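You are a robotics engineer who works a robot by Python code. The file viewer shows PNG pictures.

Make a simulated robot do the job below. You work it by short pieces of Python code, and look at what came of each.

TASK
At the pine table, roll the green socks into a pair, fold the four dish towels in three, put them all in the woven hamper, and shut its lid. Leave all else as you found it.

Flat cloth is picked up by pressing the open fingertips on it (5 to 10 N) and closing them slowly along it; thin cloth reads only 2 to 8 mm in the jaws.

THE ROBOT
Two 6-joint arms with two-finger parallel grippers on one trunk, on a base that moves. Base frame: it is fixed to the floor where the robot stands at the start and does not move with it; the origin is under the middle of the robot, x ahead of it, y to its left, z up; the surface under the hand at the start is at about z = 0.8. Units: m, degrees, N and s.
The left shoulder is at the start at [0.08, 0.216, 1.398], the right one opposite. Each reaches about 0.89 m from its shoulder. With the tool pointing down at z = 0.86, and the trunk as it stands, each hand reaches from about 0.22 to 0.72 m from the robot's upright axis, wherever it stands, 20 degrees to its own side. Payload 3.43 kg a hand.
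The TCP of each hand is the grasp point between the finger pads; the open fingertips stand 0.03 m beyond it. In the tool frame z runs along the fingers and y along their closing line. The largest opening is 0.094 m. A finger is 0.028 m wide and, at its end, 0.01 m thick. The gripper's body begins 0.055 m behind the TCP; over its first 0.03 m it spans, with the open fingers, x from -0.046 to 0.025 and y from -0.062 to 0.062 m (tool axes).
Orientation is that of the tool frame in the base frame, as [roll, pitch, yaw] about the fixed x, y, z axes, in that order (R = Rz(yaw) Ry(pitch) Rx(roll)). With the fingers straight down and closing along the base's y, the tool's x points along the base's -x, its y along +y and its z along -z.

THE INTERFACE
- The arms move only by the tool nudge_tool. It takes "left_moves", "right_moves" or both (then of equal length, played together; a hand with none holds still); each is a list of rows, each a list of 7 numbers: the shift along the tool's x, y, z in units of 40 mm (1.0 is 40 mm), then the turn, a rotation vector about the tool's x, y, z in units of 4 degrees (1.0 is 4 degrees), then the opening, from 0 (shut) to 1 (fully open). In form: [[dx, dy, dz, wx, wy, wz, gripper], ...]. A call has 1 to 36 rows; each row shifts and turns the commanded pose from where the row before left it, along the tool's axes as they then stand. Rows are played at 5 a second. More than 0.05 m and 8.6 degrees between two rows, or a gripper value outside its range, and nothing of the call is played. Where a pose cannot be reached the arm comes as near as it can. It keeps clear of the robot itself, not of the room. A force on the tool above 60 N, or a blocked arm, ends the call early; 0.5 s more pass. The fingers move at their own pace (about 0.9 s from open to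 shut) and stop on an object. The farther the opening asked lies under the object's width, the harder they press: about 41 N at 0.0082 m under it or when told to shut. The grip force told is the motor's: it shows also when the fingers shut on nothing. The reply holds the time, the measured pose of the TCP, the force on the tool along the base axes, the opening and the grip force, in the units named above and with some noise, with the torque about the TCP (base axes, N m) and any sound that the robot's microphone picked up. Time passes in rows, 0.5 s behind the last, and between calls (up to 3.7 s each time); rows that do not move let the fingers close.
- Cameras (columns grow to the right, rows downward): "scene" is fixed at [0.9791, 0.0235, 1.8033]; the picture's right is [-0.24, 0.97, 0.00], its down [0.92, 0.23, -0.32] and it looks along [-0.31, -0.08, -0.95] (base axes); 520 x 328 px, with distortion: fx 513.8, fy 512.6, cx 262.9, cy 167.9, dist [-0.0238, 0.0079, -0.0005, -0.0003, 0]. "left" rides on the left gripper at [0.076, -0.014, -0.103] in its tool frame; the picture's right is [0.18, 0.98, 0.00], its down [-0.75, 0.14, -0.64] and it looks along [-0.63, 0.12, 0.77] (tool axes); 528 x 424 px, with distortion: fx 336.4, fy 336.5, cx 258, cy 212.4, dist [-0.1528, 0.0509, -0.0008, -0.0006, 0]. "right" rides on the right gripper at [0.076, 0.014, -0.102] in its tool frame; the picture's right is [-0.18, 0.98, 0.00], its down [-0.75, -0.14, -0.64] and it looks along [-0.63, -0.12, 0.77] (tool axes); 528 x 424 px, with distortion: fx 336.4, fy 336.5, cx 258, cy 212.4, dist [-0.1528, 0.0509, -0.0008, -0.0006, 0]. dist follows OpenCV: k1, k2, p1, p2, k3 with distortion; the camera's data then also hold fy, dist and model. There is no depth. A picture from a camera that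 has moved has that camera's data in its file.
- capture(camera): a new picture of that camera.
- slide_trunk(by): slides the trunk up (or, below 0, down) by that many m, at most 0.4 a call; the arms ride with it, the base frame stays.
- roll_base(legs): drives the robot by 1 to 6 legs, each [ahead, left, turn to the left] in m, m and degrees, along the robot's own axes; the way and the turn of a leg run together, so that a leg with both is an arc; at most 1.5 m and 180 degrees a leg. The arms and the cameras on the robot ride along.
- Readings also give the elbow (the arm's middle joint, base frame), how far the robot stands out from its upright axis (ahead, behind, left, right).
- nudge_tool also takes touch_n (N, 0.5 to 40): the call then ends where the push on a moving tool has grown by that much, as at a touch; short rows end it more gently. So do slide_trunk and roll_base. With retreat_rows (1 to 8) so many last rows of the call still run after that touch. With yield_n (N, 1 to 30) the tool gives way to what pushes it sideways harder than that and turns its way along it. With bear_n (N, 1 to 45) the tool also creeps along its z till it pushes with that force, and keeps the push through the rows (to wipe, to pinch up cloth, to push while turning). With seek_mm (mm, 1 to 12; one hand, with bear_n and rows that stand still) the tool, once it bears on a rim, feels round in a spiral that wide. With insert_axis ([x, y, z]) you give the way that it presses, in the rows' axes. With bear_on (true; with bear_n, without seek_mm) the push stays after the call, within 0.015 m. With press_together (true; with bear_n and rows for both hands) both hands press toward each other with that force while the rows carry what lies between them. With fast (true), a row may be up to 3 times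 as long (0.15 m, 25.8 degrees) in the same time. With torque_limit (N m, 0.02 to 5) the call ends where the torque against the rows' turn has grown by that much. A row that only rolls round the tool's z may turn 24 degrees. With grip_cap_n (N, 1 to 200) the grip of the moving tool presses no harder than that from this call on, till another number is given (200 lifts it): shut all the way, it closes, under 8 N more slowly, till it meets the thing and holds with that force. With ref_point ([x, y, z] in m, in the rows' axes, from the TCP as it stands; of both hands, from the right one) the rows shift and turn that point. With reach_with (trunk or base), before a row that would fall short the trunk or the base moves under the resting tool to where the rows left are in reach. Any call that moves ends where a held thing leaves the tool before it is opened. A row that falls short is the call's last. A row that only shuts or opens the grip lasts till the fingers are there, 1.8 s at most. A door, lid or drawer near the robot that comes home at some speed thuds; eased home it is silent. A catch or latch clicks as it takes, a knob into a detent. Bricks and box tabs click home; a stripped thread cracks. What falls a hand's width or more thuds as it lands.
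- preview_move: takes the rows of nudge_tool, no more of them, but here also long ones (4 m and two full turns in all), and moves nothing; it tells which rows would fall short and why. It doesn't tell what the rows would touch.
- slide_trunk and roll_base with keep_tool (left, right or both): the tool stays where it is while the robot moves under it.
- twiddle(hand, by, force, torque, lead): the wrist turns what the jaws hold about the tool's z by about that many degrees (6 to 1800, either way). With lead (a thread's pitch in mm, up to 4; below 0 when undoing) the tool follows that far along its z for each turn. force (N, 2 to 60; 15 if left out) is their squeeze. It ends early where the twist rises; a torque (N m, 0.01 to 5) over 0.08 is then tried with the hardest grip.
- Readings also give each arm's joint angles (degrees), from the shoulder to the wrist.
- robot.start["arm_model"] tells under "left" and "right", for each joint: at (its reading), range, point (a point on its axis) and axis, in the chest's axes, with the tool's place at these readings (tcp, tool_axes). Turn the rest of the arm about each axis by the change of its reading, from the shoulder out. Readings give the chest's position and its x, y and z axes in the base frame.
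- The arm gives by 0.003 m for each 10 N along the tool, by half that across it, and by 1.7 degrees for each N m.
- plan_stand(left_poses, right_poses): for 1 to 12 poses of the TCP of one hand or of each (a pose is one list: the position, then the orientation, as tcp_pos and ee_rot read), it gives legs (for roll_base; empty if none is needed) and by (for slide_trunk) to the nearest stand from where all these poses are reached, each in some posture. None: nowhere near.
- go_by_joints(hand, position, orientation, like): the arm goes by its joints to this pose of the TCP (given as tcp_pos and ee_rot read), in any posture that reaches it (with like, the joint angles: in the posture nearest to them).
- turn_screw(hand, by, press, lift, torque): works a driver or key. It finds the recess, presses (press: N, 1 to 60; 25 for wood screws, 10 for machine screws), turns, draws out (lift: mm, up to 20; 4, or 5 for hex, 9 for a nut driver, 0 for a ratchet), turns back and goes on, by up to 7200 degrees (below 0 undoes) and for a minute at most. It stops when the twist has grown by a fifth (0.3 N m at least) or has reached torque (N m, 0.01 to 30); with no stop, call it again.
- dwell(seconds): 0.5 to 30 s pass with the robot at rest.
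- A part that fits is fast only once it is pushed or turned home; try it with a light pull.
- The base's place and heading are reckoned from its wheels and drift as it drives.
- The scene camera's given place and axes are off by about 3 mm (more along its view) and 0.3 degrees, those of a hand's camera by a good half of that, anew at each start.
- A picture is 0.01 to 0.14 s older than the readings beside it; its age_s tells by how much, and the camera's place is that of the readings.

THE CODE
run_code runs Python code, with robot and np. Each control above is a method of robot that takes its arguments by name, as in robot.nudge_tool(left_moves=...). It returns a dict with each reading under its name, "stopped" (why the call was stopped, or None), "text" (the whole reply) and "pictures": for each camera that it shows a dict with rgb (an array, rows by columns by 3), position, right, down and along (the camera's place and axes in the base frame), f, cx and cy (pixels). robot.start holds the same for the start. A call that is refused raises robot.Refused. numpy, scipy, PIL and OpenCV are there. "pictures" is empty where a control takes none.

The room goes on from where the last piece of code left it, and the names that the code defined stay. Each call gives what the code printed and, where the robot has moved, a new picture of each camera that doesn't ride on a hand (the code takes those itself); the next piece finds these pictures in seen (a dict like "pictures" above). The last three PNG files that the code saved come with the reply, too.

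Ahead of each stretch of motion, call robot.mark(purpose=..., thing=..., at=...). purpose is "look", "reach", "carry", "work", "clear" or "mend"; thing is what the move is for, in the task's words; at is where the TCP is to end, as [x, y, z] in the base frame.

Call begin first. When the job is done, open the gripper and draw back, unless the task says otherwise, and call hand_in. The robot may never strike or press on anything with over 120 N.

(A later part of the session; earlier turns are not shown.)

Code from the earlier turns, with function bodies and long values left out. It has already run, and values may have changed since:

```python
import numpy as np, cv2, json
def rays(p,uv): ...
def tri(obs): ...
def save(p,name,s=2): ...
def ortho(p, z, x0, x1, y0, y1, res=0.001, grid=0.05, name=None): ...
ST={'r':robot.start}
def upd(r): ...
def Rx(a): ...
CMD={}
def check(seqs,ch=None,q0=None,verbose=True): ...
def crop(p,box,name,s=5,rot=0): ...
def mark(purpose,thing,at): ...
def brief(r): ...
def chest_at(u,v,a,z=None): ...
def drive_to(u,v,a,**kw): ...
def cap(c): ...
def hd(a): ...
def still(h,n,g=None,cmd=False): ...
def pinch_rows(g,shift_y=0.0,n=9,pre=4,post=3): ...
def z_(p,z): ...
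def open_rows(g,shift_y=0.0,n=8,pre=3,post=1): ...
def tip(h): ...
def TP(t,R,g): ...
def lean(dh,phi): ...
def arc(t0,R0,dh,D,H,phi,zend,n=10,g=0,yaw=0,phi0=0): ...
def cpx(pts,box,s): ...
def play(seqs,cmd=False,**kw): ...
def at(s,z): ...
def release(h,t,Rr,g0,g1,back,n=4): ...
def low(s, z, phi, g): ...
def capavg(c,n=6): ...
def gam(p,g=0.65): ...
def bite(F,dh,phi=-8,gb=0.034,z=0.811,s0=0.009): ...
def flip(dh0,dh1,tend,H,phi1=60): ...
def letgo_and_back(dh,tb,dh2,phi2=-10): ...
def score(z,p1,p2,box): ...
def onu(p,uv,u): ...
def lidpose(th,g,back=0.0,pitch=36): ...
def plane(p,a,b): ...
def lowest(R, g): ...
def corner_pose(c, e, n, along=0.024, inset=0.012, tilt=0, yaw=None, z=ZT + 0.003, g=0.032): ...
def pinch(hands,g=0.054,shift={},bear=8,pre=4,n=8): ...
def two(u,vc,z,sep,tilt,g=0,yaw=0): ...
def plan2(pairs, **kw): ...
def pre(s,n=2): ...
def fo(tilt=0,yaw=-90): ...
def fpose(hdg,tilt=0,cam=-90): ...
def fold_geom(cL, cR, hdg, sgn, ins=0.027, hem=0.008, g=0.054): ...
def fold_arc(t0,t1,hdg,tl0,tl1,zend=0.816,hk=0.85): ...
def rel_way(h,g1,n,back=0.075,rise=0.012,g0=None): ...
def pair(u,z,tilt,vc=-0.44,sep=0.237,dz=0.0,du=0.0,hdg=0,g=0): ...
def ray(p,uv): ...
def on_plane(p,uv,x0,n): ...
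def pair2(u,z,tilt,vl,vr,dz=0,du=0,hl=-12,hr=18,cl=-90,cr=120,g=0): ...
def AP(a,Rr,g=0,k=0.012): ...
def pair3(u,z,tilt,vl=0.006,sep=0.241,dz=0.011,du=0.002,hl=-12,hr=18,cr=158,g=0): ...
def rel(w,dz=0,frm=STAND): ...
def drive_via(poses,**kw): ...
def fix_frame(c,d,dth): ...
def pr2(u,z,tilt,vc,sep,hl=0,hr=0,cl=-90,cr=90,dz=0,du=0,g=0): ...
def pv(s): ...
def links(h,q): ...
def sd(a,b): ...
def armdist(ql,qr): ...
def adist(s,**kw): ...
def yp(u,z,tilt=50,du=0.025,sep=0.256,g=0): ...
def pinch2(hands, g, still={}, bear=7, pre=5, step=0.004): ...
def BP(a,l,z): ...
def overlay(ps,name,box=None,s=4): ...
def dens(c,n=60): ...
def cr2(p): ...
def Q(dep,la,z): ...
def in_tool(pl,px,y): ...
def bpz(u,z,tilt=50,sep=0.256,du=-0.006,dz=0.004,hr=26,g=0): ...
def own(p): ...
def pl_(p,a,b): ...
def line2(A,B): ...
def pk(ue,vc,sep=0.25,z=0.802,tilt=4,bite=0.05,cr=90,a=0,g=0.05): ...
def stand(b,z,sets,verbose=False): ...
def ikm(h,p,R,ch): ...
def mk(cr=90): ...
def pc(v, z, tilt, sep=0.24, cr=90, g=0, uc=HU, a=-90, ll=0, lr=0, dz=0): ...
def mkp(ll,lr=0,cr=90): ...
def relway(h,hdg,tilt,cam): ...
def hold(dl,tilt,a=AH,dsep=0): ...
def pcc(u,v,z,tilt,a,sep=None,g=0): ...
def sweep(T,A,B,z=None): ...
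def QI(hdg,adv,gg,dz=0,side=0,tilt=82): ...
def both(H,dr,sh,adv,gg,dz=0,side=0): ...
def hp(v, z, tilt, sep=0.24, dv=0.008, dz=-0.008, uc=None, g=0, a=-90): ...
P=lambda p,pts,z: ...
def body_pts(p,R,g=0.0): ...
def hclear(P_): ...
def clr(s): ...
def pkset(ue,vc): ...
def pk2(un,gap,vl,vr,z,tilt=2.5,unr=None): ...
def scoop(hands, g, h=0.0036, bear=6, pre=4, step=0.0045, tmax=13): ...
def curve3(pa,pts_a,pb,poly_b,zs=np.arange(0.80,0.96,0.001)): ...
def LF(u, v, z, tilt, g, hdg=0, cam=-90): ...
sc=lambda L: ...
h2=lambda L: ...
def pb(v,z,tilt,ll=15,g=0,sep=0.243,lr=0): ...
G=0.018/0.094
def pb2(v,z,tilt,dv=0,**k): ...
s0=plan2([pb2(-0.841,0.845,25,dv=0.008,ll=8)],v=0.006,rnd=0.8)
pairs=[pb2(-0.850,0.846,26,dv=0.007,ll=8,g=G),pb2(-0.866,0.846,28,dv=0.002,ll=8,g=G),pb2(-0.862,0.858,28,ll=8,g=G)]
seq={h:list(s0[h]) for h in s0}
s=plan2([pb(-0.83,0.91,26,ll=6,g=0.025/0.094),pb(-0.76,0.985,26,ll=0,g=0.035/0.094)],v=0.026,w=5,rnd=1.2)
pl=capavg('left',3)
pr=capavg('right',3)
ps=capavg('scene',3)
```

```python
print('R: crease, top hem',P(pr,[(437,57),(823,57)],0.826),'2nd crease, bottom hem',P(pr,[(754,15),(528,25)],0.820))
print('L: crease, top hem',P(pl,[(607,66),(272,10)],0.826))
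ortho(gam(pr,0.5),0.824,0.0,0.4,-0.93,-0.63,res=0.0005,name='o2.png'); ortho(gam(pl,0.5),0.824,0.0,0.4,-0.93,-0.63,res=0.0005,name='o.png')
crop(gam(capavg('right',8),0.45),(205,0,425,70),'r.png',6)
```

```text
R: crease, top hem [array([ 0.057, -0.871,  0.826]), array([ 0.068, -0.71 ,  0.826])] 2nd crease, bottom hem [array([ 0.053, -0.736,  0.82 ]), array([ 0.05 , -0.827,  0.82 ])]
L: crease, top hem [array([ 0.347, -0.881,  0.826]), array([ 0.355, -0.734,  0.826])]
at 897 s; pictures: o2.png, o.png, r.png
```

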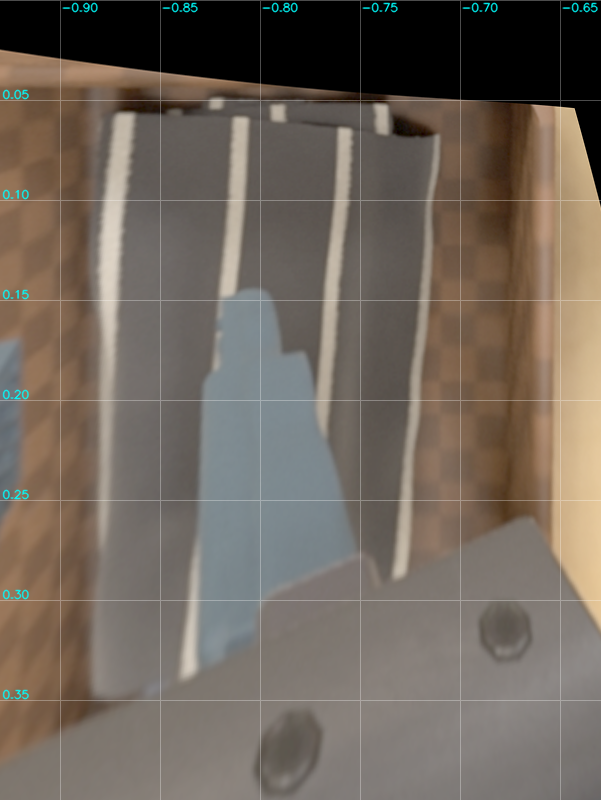

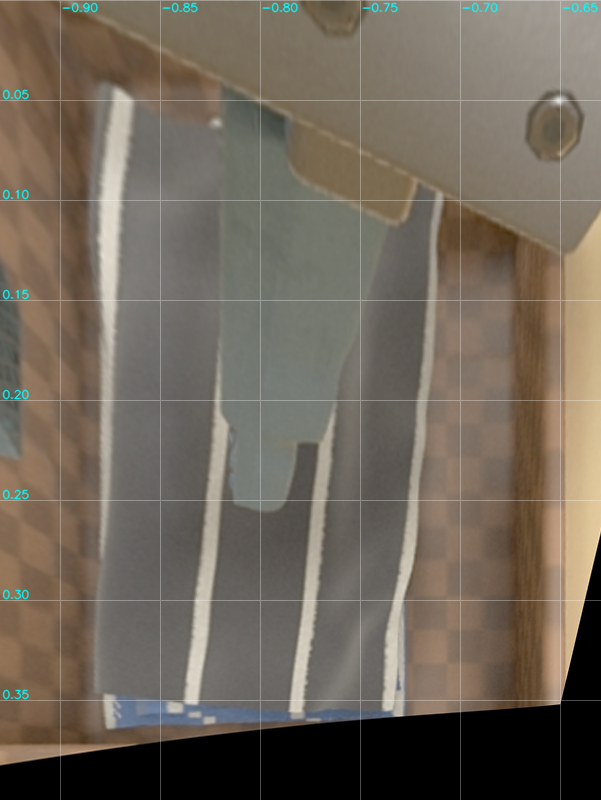

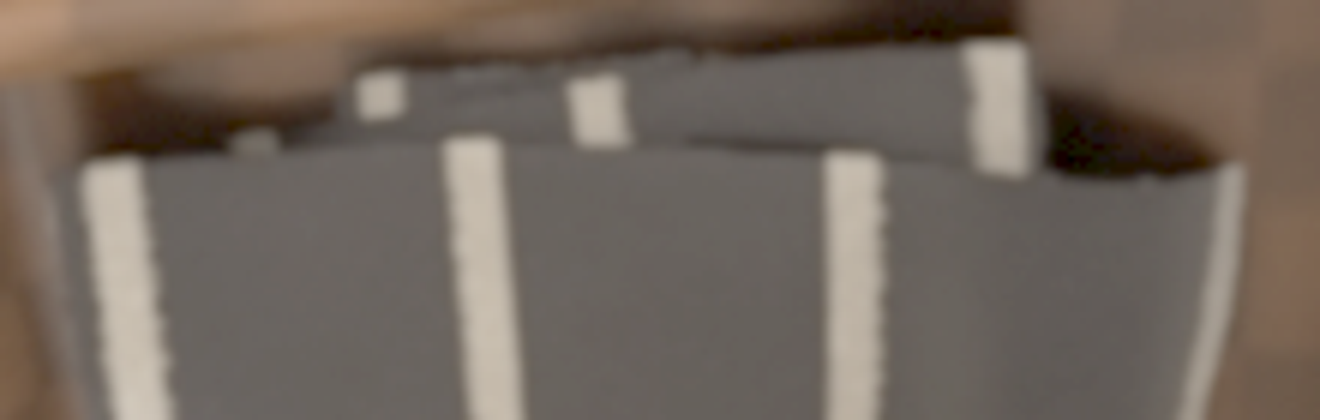

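```python
g=0.036
def bk(z,g,tilt=0): return TP([0.330,-0.7605,z],fpose(-90,tilt,-90),g/0.094),TP([0.088,-0.7615,z],fpose(-90,tilt,90),g/0.094)
s=plan2([bk(0.90,g,4),bk(0.826,g)],v=0.02,w=5,rnd=1.5); check(s); print(min(adist(s)),pv(s),clr(s))
mark('mend','black dish towel',bk(0.82,g)[0][0])
r=play(s)
rows=[[0,0,0,0,0,0,g/0.094]]*7
r=upd(robot.nudge_tool(left_moves=rows,right_moves=rows,bear_n=3)); CMD.clear(); brief(r)
print(tip('left'),tip('right'))
pl=capavg('left',3);pr=capavg('right',3); ps=capavg('scene',3)
save(gam(pl,0.5),'l.png',2); save(gam(pr,0.5),'r.png',2); crop(gam(ps,0.5),(0,60,160,328),'s.png',4)
```

```text
left 10 rows; worst err 0.0000 at 1 qmin [   2.   28.    0.   31.   -0.  -96. -127.] qmax [   8.   46.    0.   87.   16.  -77. -125.] end [   2.   46.    0.   31.   -0.  -77. -125.]
right 10 rows; worst err 0.0000 at 8 qmin [ -39.   24.    0.   63.  -24. -109.  -28.] qmax [-29.  28.   0.  94.   0. -92. -27.] end [-29.  28.   0.  63.   0. -92. -28.]
0.189 every row is in reach {'left': 0.022, 'right': 0.023}
t 899.8 stopped: None
  left [ 0.3302 -0.7602  0.8567] z [-0. -0. -1.] y [ 0. -1.  0.] F [-1.3 -1.5  0.9] gap 0.0351 gf 0.1 q [2, 46, 0, 32, 0, -78, -126]
  right [ 0.088  -0.7617  0.8551] z [-0.   -0.01 -1.  ] y [ 0.01  1.   -0.01] F [-1.5 -0.6 -0.5] gap 0.0368 gf 0.1 q [-29, 28, 0, 64, 0, -91, -28]
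  base [ -0.239  -0.332 -57.   ] chest z 1.3908
  | stops so far: 1
t 902.2 stopped: None
  left [ 0.3295 -0.7603  0.8534] z [-0. -0. -1.] y [ 0. -1.  0.] F [-0.5 -2.   1. ] gap 0.0351 gf 0.0 q [2, 46, 0, 31, 0, -77, -126]
  right [ 0.0882 -0.7625  0.8465] z [-0.   -0.01 -1.  ] y [ 0.01  1.   -0.01] F [-1.2  0.3 -0.1] gap 0.036 gf 0.1 q [-29, 28, 0, 61, 0, -90, -28]
  base [ -0.239  -0.332 -57.   ] chest z 1.3908
  | stops so far: 1
[ 0.3294 -0.7603  0.8234] [ 0.0881 -0.7627  0.8165]
at 902 s; pictures: scene, l.png, r.png, s.png
```

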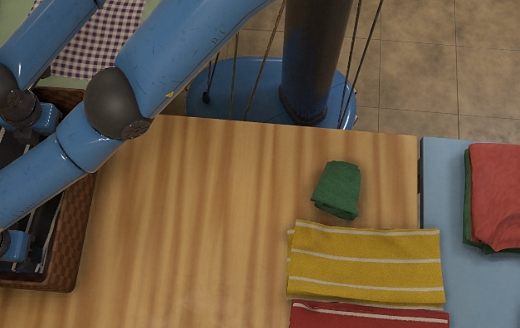

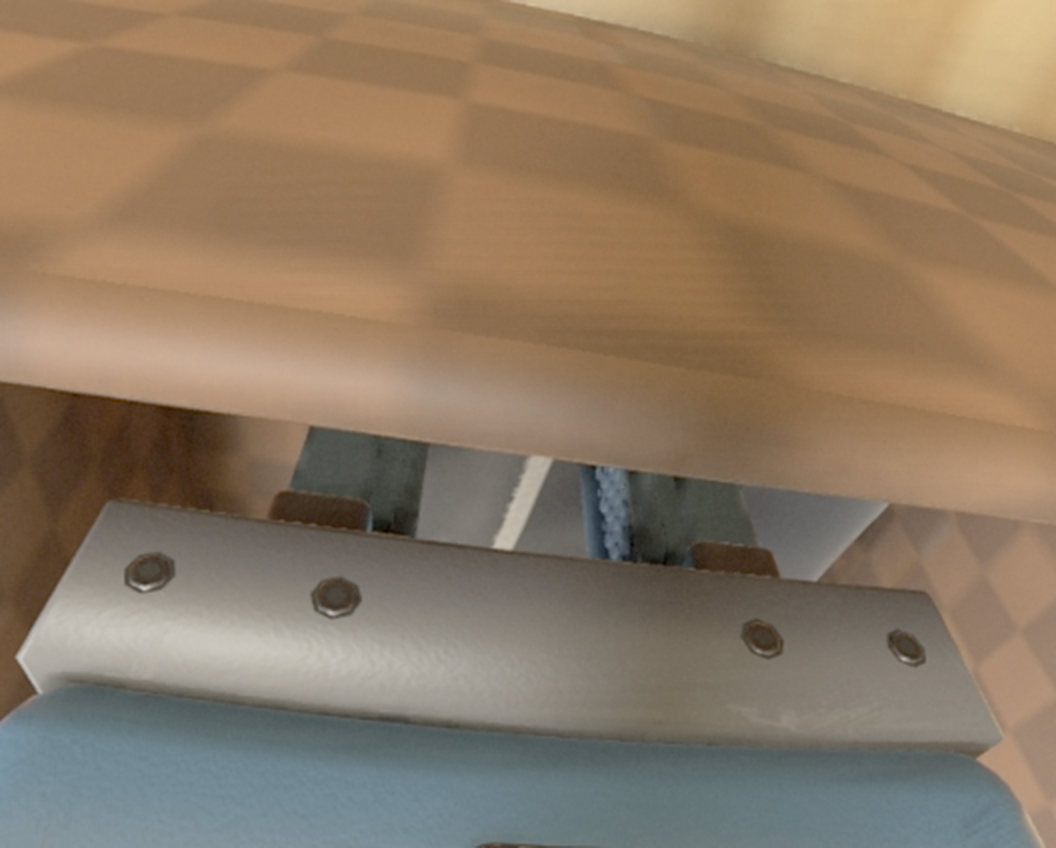

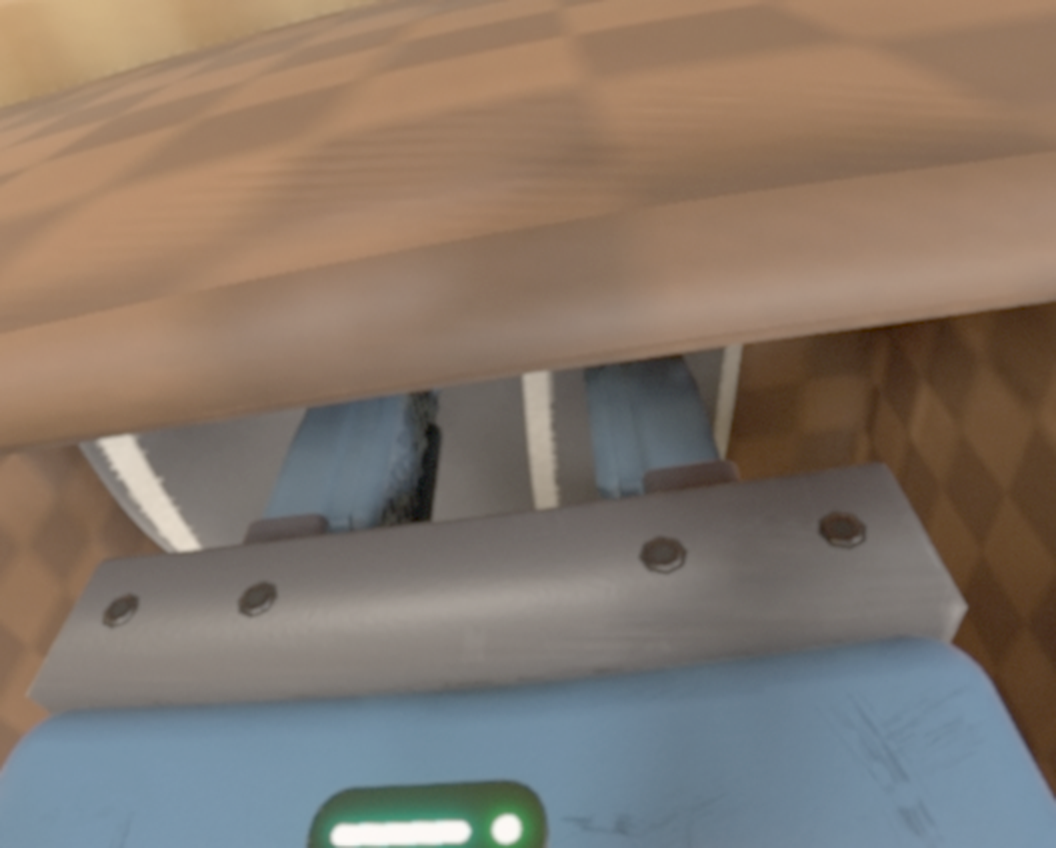

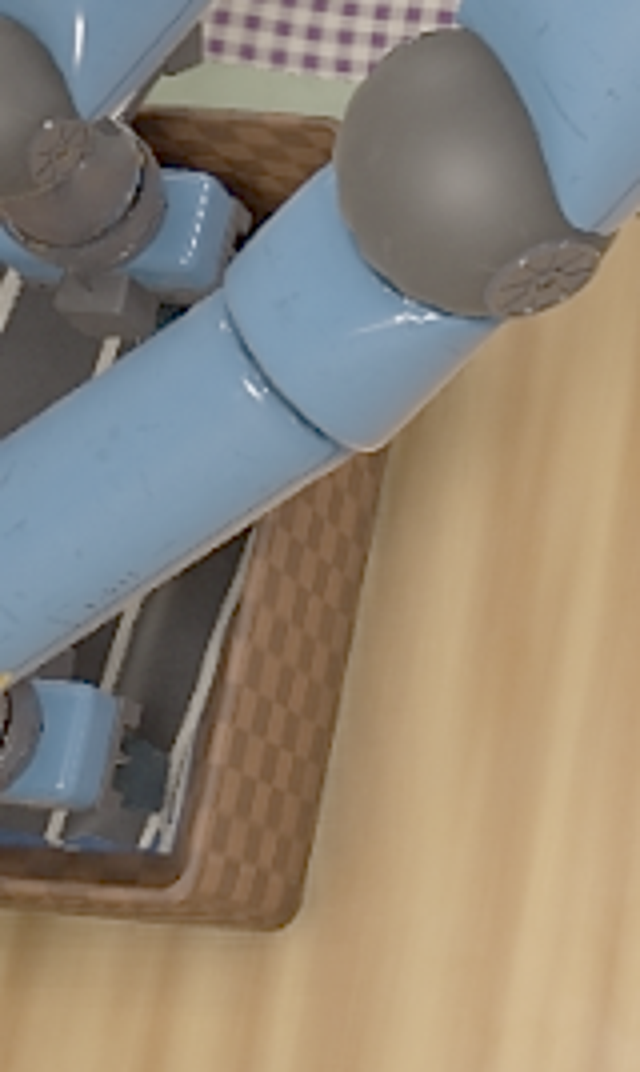

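```python
brief(ST['r'])
ps=capavg('scene',4); pl=capavg('left',4); pr=capavg('right',4)
save(gam(ps),'s.png',2); save(gam(pl,0.55),'l.png',2); save(gam(pr,0.55),'r.png',2)
print(tip('left'),tip('right'))
```

```text
t 902.2 stopped: None
  left [ 0.3295 -0.7603  0.8534] z [-0. -0. -1.] y [ 0. -1.  0.] F [-0.5 -2.   1. ] gap 0.0351 gf 0.0 q [2, 46, 0, 31, 0, -77, -126]
  right [ 0.0882 -0.7625  0.8465] z [-0.   -0.01 -1.  ] y [ 0.01  1.   -0.01] F [-1.2  0.3 -0.1] gap 0.036 gf 0.1 q [-29, 28, 0, 61, 0, -90, -28]
  base [ -0.239  -0.332 -57.   ] chest z 1.3908
  | stops so far: 1
[ 0.3294 -0.7603  0.8234] [ 0.0881 -0.7627  0.8165]
at 902 s; pictures: s.png, l.png, r.png
```

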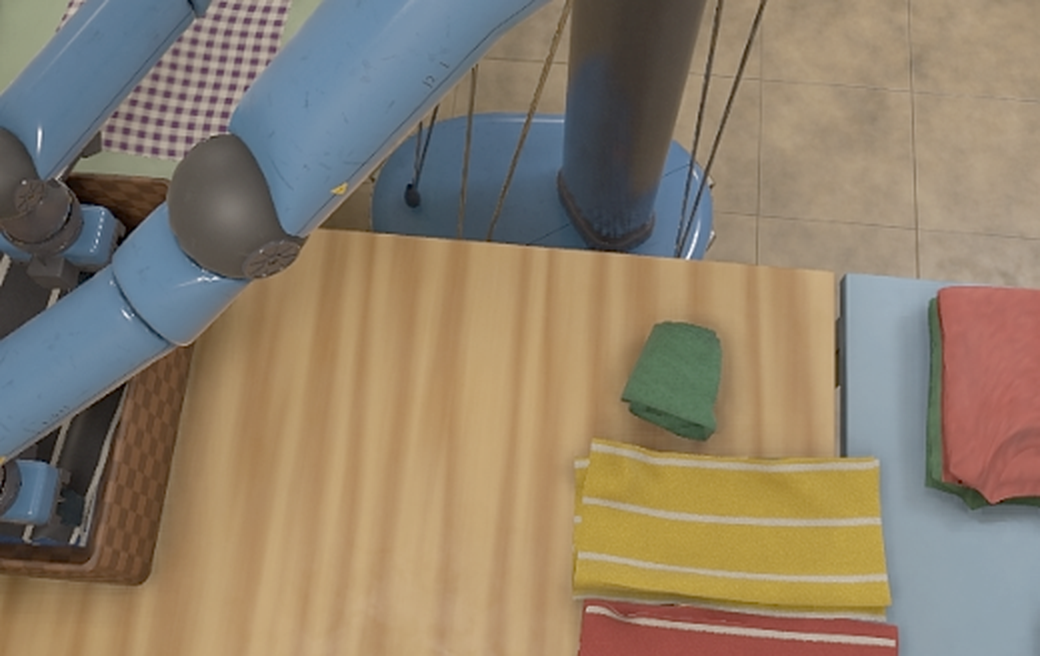

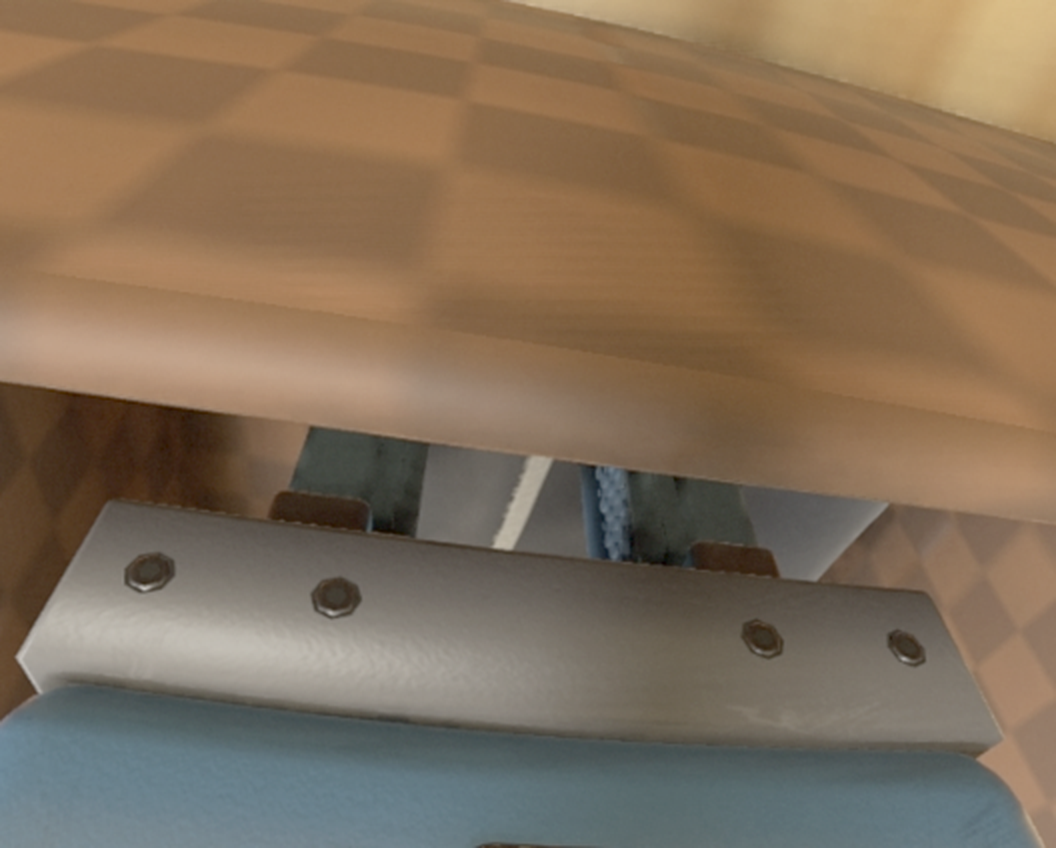

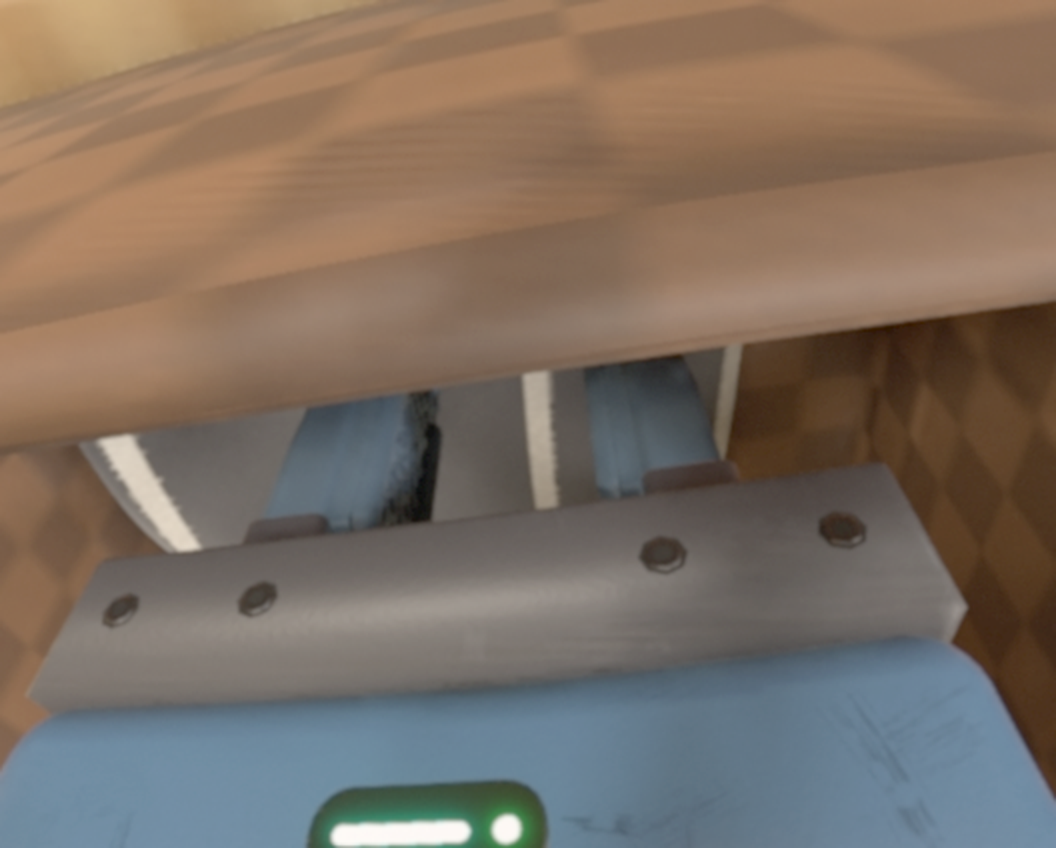

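```python
print(clr({'left':[bk(0.816,0.036)[0]],'right':[bk(0.812,0.036)[1]]}))
mark('mend','black dish towel',[0.329,-0.76,0.848])
r=pinch2(['left','right'],0.036,bear=4,pre=6)
print(tip('left'),tip('right'))
pl=capavg('left',3); pr=capavg('right',3)
save(gam(pl,0.55),'l.png',2); save(gam(pr,0.55),'r.png',2)
```

```text
{'left': 0.022, 'right': 0.012}
t 911.8 stopped: None
  left [ 0.3298 -0.7606  0.8451] z [ 0. -0. -1.] y [ 0. -1.  0.] F [-1.1 -2.6  4.1] gap 0.0029 gf 5.3 q [2, 48, 0, 25, 0, -73, -125]
  right [ 0.0884 -0.7626  0.8441] z [-0.01 -0.01 -1.  ] y [ 0.    1.   -0.01] F [-2.7 -0.9  4. ] gap 0.0023 gf 40.9 q [-29, 29, 0, 60, 0, -89, -28]
  base [ -0.239  -0.332 -57.   ] chest z 1.3908
  | stops so far: 1
[ 0.3298 -0.7607  0.8151] [ 0.0882 -0.7628  0.8141]
at 912 s; pictures: scene, l.png, r.png
```

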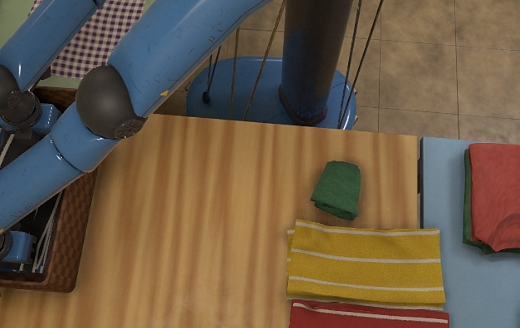

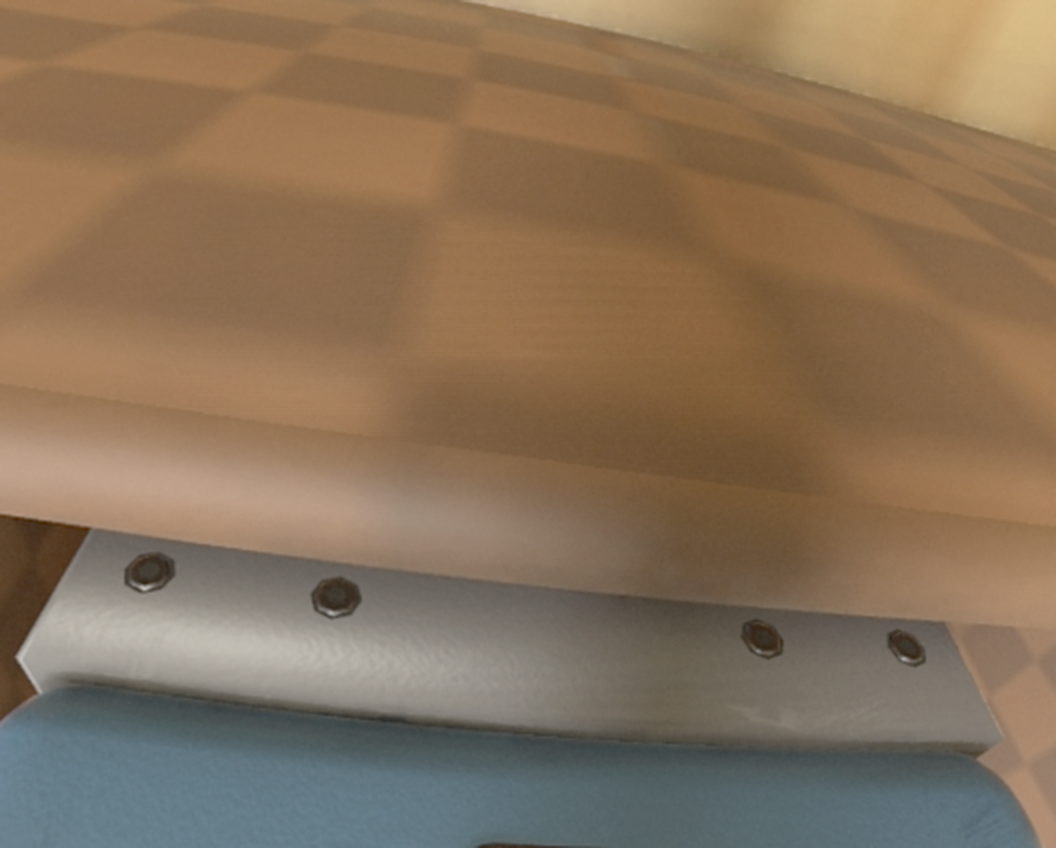

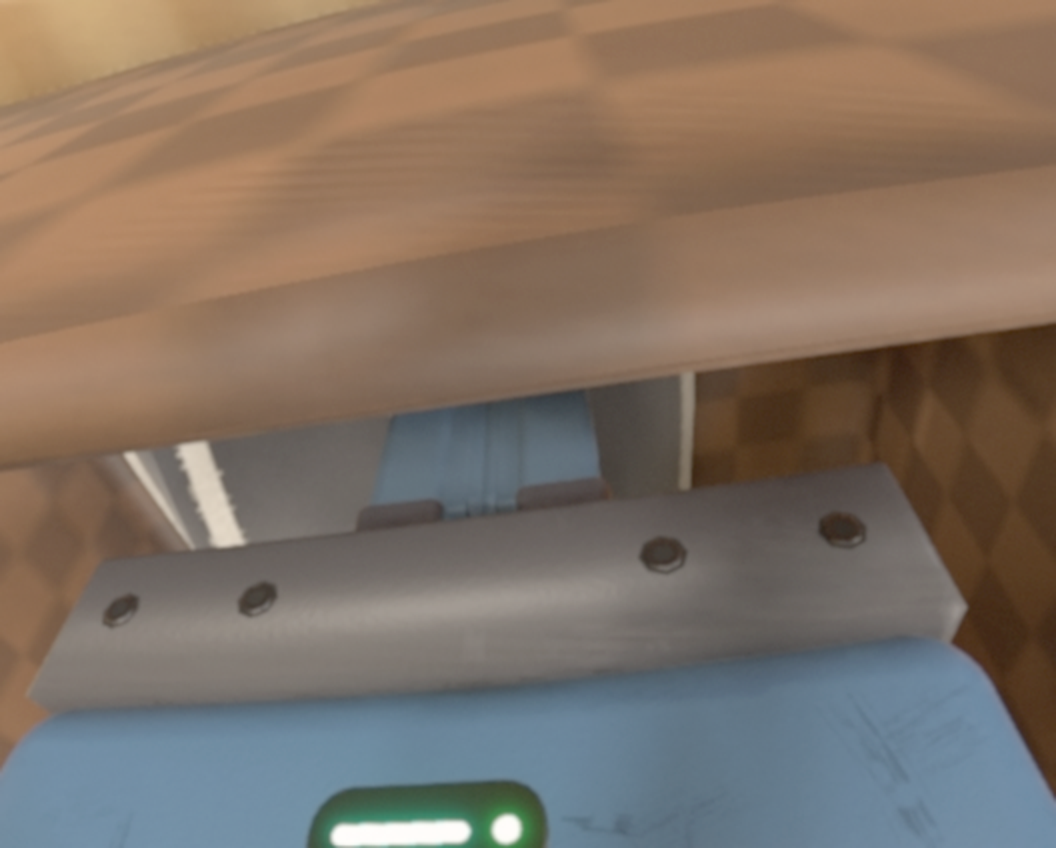

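```python
def kp(v,z,tilt,g=0,sep=0.2416,uc=0.209,dv=0.002,dz=0.0,a=-90): return hp(v,z,tilt,sep=sep,dv=dv,dz=dz,uc=uc,g=g,a=a)
W=[kp(-0.765,0.84,2),kp(-0.79,0.895,12),kp(-0.815,0.935,22)]
s=plan2(W,v=0.03); check(s); print(clr(s),min(adist(s)))
mark('mend','black dish towel',W[-1][0][0])
r=play(s)
pl=capavg('left',3); pr=capavg('right',3); ps=capavg('scene',3)
save(gam(pl,0.55),'l.png',2); save(gam(pr,0.55),'r.png',2); crop(gam(ps),(0,60,130,310),'s.png',4)
```

```text
left 6 rows; worst err 0.0000 at 4 qmin [   3.   36.    0.   31.    1.  -86. -127.] qmax [   4.   46.    0.   66.   13.  -76. -126.] end [   4.   36.    0.   66.   13.  -85. -127.]
right 6 rows; worst err 0.0000 at 3 qmin [-32.  27.   0.  62. -20. -99. -30.] qmax [-29.  28.   0.  82.  -1. -91. -28.] end [-32.  27.   0.  82. -20. -99. -30.]
{'left': 0.022, 'right': 0.021} 0.194
t 913.5 stopped: None
  left [ 0.3299 -0.8039  0.9622] z [-0.   -0.37 -0.93] y [-0.   -0.93  0.37] F [-1.1 -0.8 -1.2] gap 0.0029 gf 4.9 q [4, 36, 0, 66, 13, -85, -126]
  right [ 0.0874 -0.8054  0.9606] z [ 0.   -0.37 -0.93] y [ 0.    0.93 -0.37] F [ 0.1 -0.5 -1.7] gap 0.0023 gf 41.0 q [-32, 26, 0, 83, -20, -99, -30]
  base [ -0.239  -0.332 -57.   ] chest z 1.3907
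  | stops so far: 1
at 914 s; pictures: scene, l.png, r.png, s.png
```

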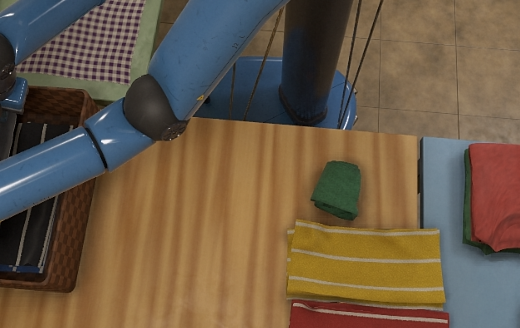

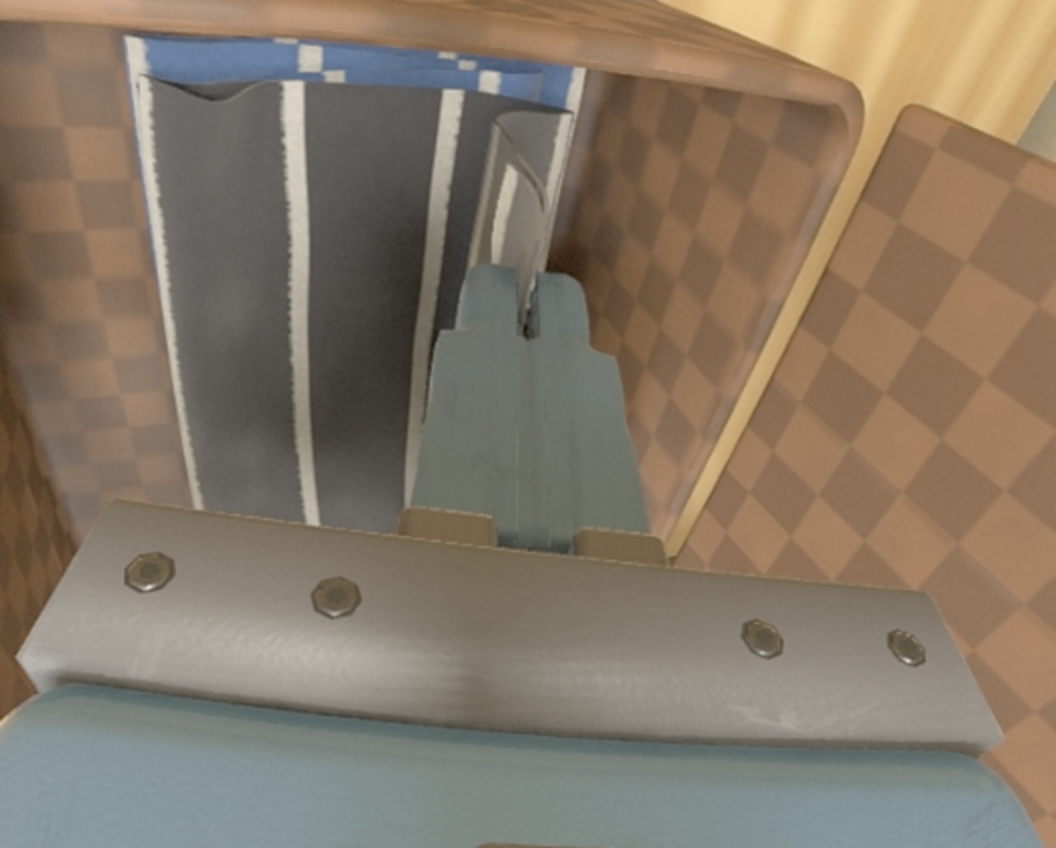

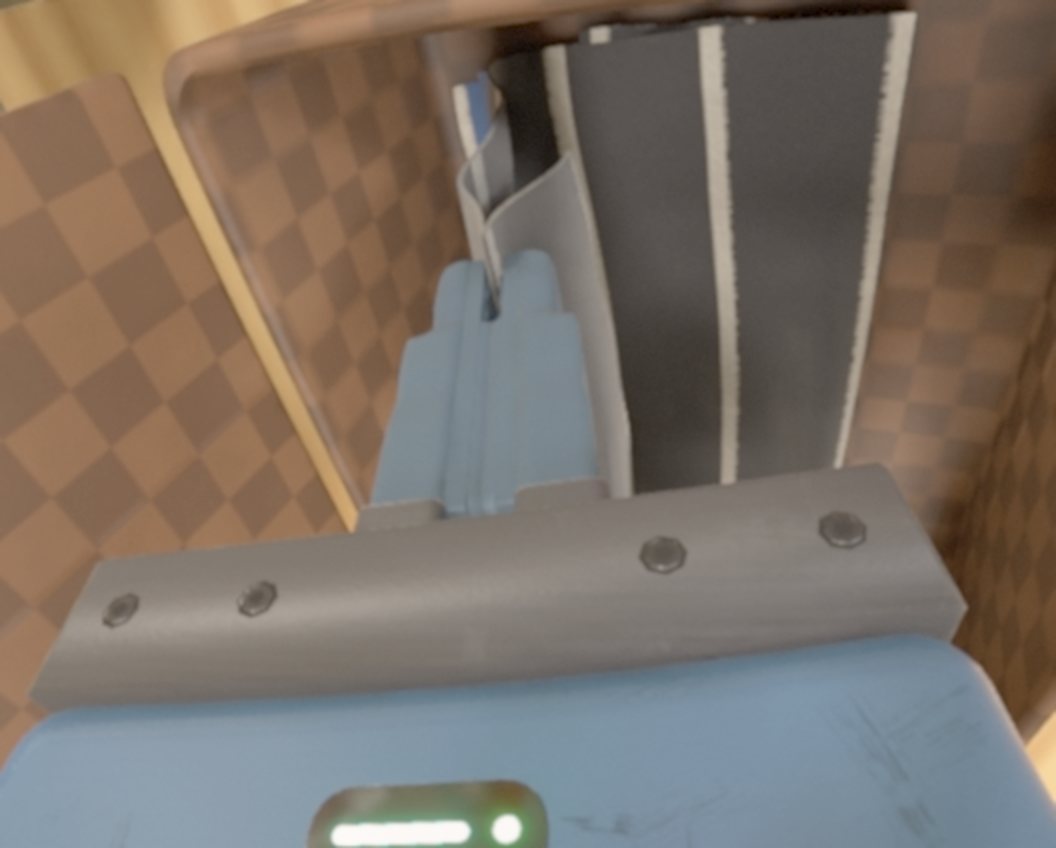

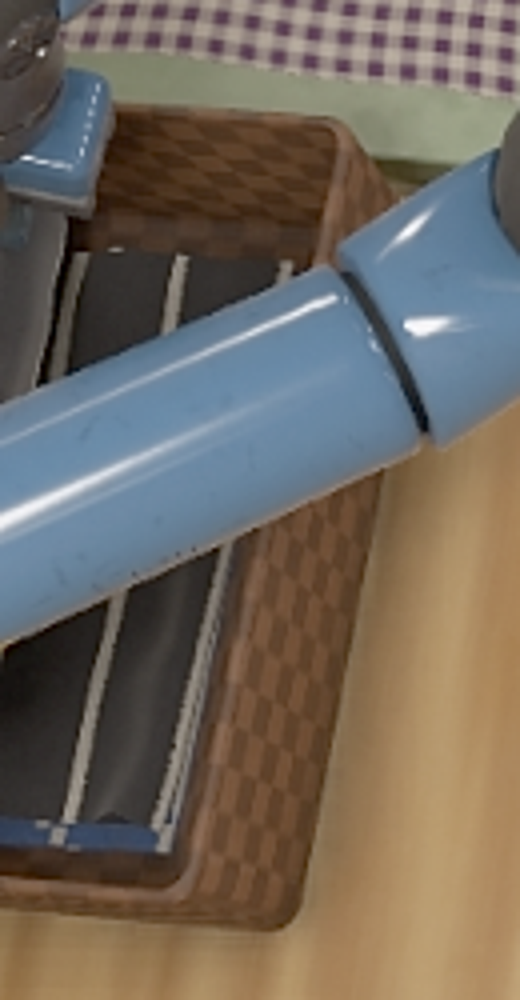

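```python
W=[kp(-0.815,0.985,32,dz=-0.006),kp(-0.785,1.04,42,dz=-0.014),kp(-0.755,1.085,46,dz=-0.018)]
s=plan2(W,v=0.03); check(s); print(clr(s),min(adist(s)))
mark('mend','black dish towel',W[-1][0][0])
r=play(s)
pl=capavg('left',3); pr=capavg('right',3); ps=capavg('scene',3)
save(gam(pl,0.55),'l.png',2); save(gam(pr,0.55),'r.png',2); crop(gam(ps),(0,60,130,310),'s.png',4)
```

```text
left 7 rows; worst err 0.0000 at 0 qmin [   5.   25.    0.   69.   14.  -94. -127.] qmax [  15.   35.    0.  104.   32.  -85. -126.] end [  15.   25.    0.  104.   32.  -94. -126.]
right 7 rows; worst err 0.0000 at 1 qmin [ -48.   24.    0.   84.  -48. -108.  -32.] qmax [-33.  26.   0. 100. -22. -99. -30.] end [ -48.   25.    0.  100.  -48. -108.  -32.]
{'left': 0.035, 'right': 0.055} 0.181
t 915.8 stopped: None
  left [ 0.3301 -0.7331  1.1048] z [-0.   -0.72 -0.69] y [-0.   -0.69  0.72] F [-0.7 -2.4 -3.1] gap 0.0029 gf 4.9 q [15, 25, 0, 104, 32, -93, -126]
  right [ 0.0879 -0.7357  1.0879] z [-0.   -0.72 -0.7 ] y [ 0.    0.7  -0.72] F [ 0.5 -1.5 -3.9] gap 0.0023 gf 41.5 q [-48, 25, 0, 101, -48, -108, -32]
  base [ -0.239  -0.332 -57.   ] chest z 1.3907
  | stops so far: 1
at 917 s; pictures: scene, l.png, r.png, s.png
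```

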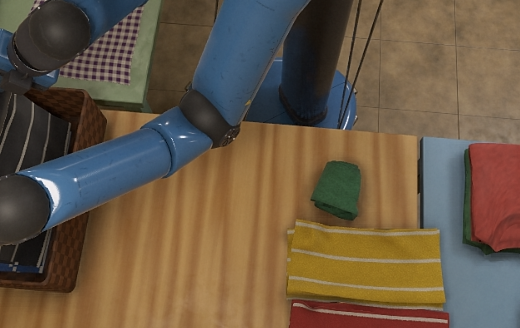

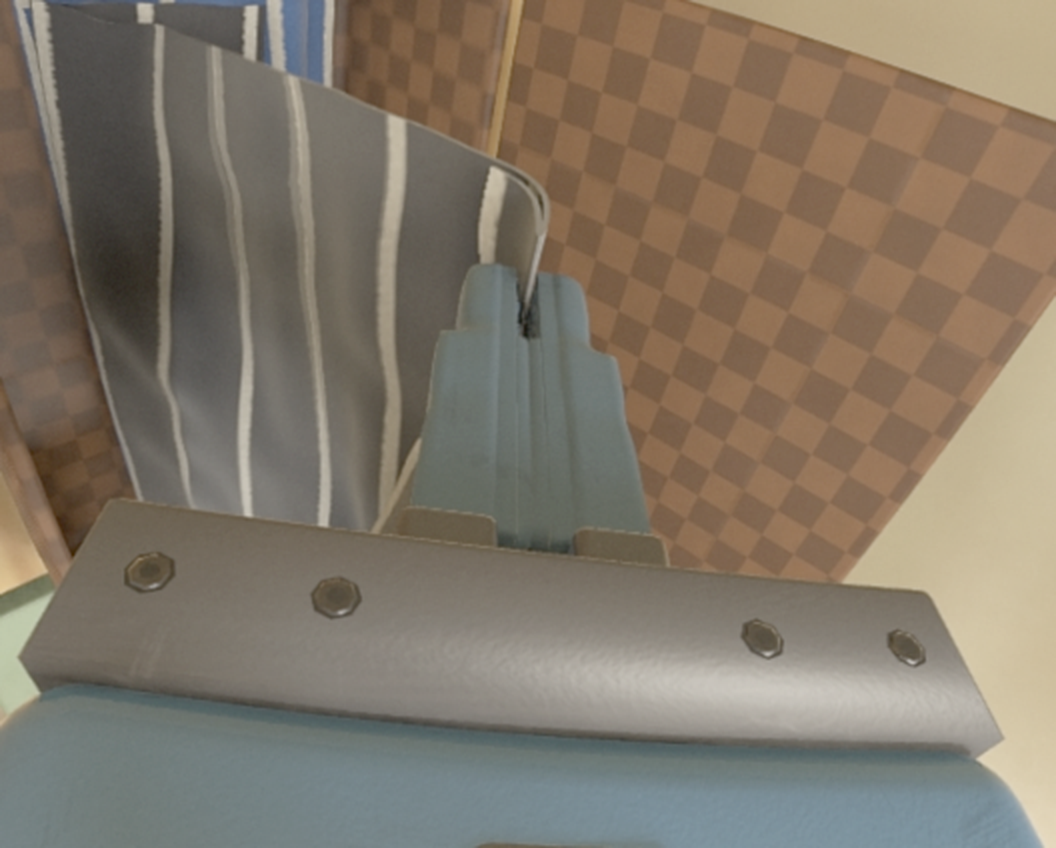

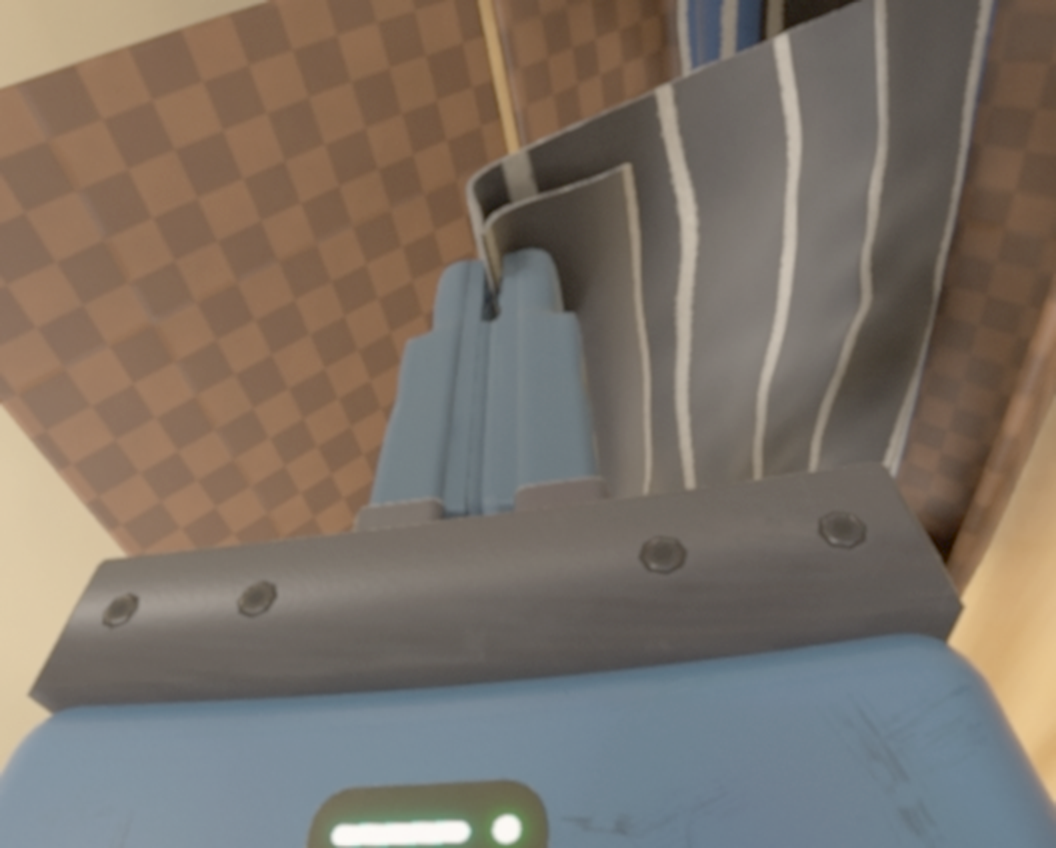

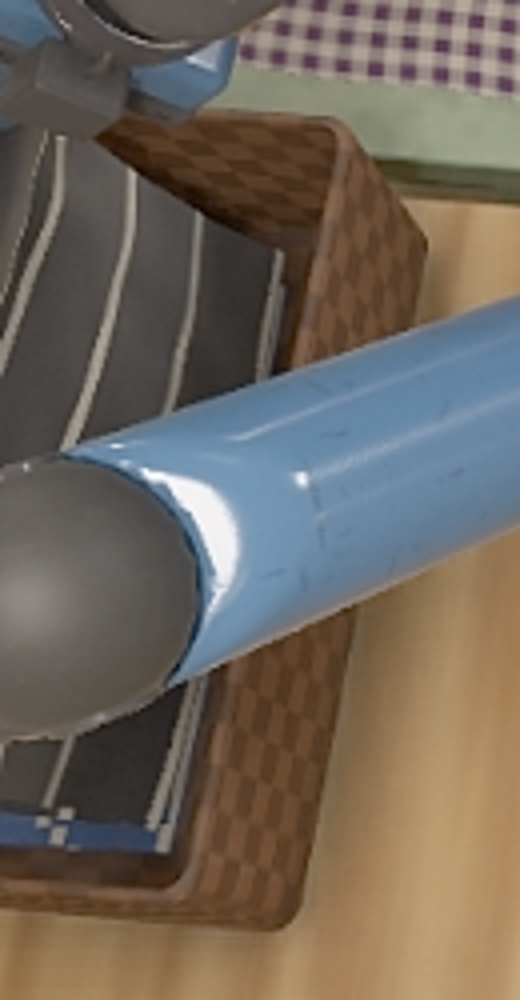

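```python
def onu(p,pts,u):
    out=[]
    for x,y in pts:
        d=rays(p,[(x/2,y/2)])[0]; o=np.array(p['position']); out.append((o+d*(u-o[0])/d[0]).round(3))
    return np.array(out)
print(tip('left'),tip('right'))
for u in (0.35,0.356):
    A=onu(pl,[(497,168),(397,116),(292,75),(216,48),(160,26)],u); print(u,A,np.linalg.norm(np.diff(A,axis=0),axis=1))
for u in (0.054,0.06):
    A=onu(pr,[(517,152),(665,85),(782,35)],u); print(u,A,np.linalg.norm(np.diff(A,axis=0),axis=1)); print(onu(pr,[(628,163)],u))
print(P(pl,[(250,8),(145,5),(45,5),(258,50),(276,20),(328,30)],0.82))
print(P(pr,[(775,20),(765,10),(728,20),(682,30),(988,10)],0.82))
crop(gam(pl,0.55),(0,0,300,200),'l.png',4); crop(gam(pr,0.55),(220,0,528,200),'r.png',4)
```

```text
[ 0.3301 -0.7548  1.084 ] [ 0.0879 -0.7572  1.067 ]
0.35 [[ 0.35  -0.774  1.055]
 [ 0.35  -0.775  1.012]
 [ 0.35  -0.769  0.967]
 [ 0.35  -0.762  0.929]
 [ 0.35  -0.757  0.892]] [0.043  0.0454 0.0386 0.0373]
0.356 [[ 0.356 -0.76   1.066]
 [ 0.356 -0.761  1.029]
 [ 0.356 -0.756  0.988]
 [ 0.356 -0.75   0.954]
 [ 0.356 -0.746  0.922]] [0.037  0.0413 0.0345 0.0322]
0.054 [[ 0.054 -0.756  1.059]
 [ 0.054 -0.754  1.011]
 [ 0.054 -0.751  0.958]] [0.048  0.0531]
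[[ 0.054 -0.729  1.056]]
0.06 [[ 0.06  -0.77   1.046]
 [ 0.06  -0.768  0.991]
 [ 0.06  -0.765  0.931]] [0.055  0.0601]
[[ 0.06  -0.74   1.043]]
[array([ 0.343, -0.832,  0.82 ]), array([ 0.344, -0.78 ,  0.82 ]), array([ 0.344, -0.739,  0.82 ]), array([ 0.323, -0.836,  0.82 ]), array([ 0.337, -0.847,  0.82 ]), array([ 0.332, -0.878,  0.82 ])]
[array([ 0.078, -0.827,  0.82 ]), array([ 0.073, -0.832,  0.82 ]), array([ 0.078, -0.853,  0.82 ]), array([ 0.083, -0.881,  0.82 ]), array([ 0.073, -0.734,  0.82 ])]
at 917 s; pictures: l.png, r.png
```

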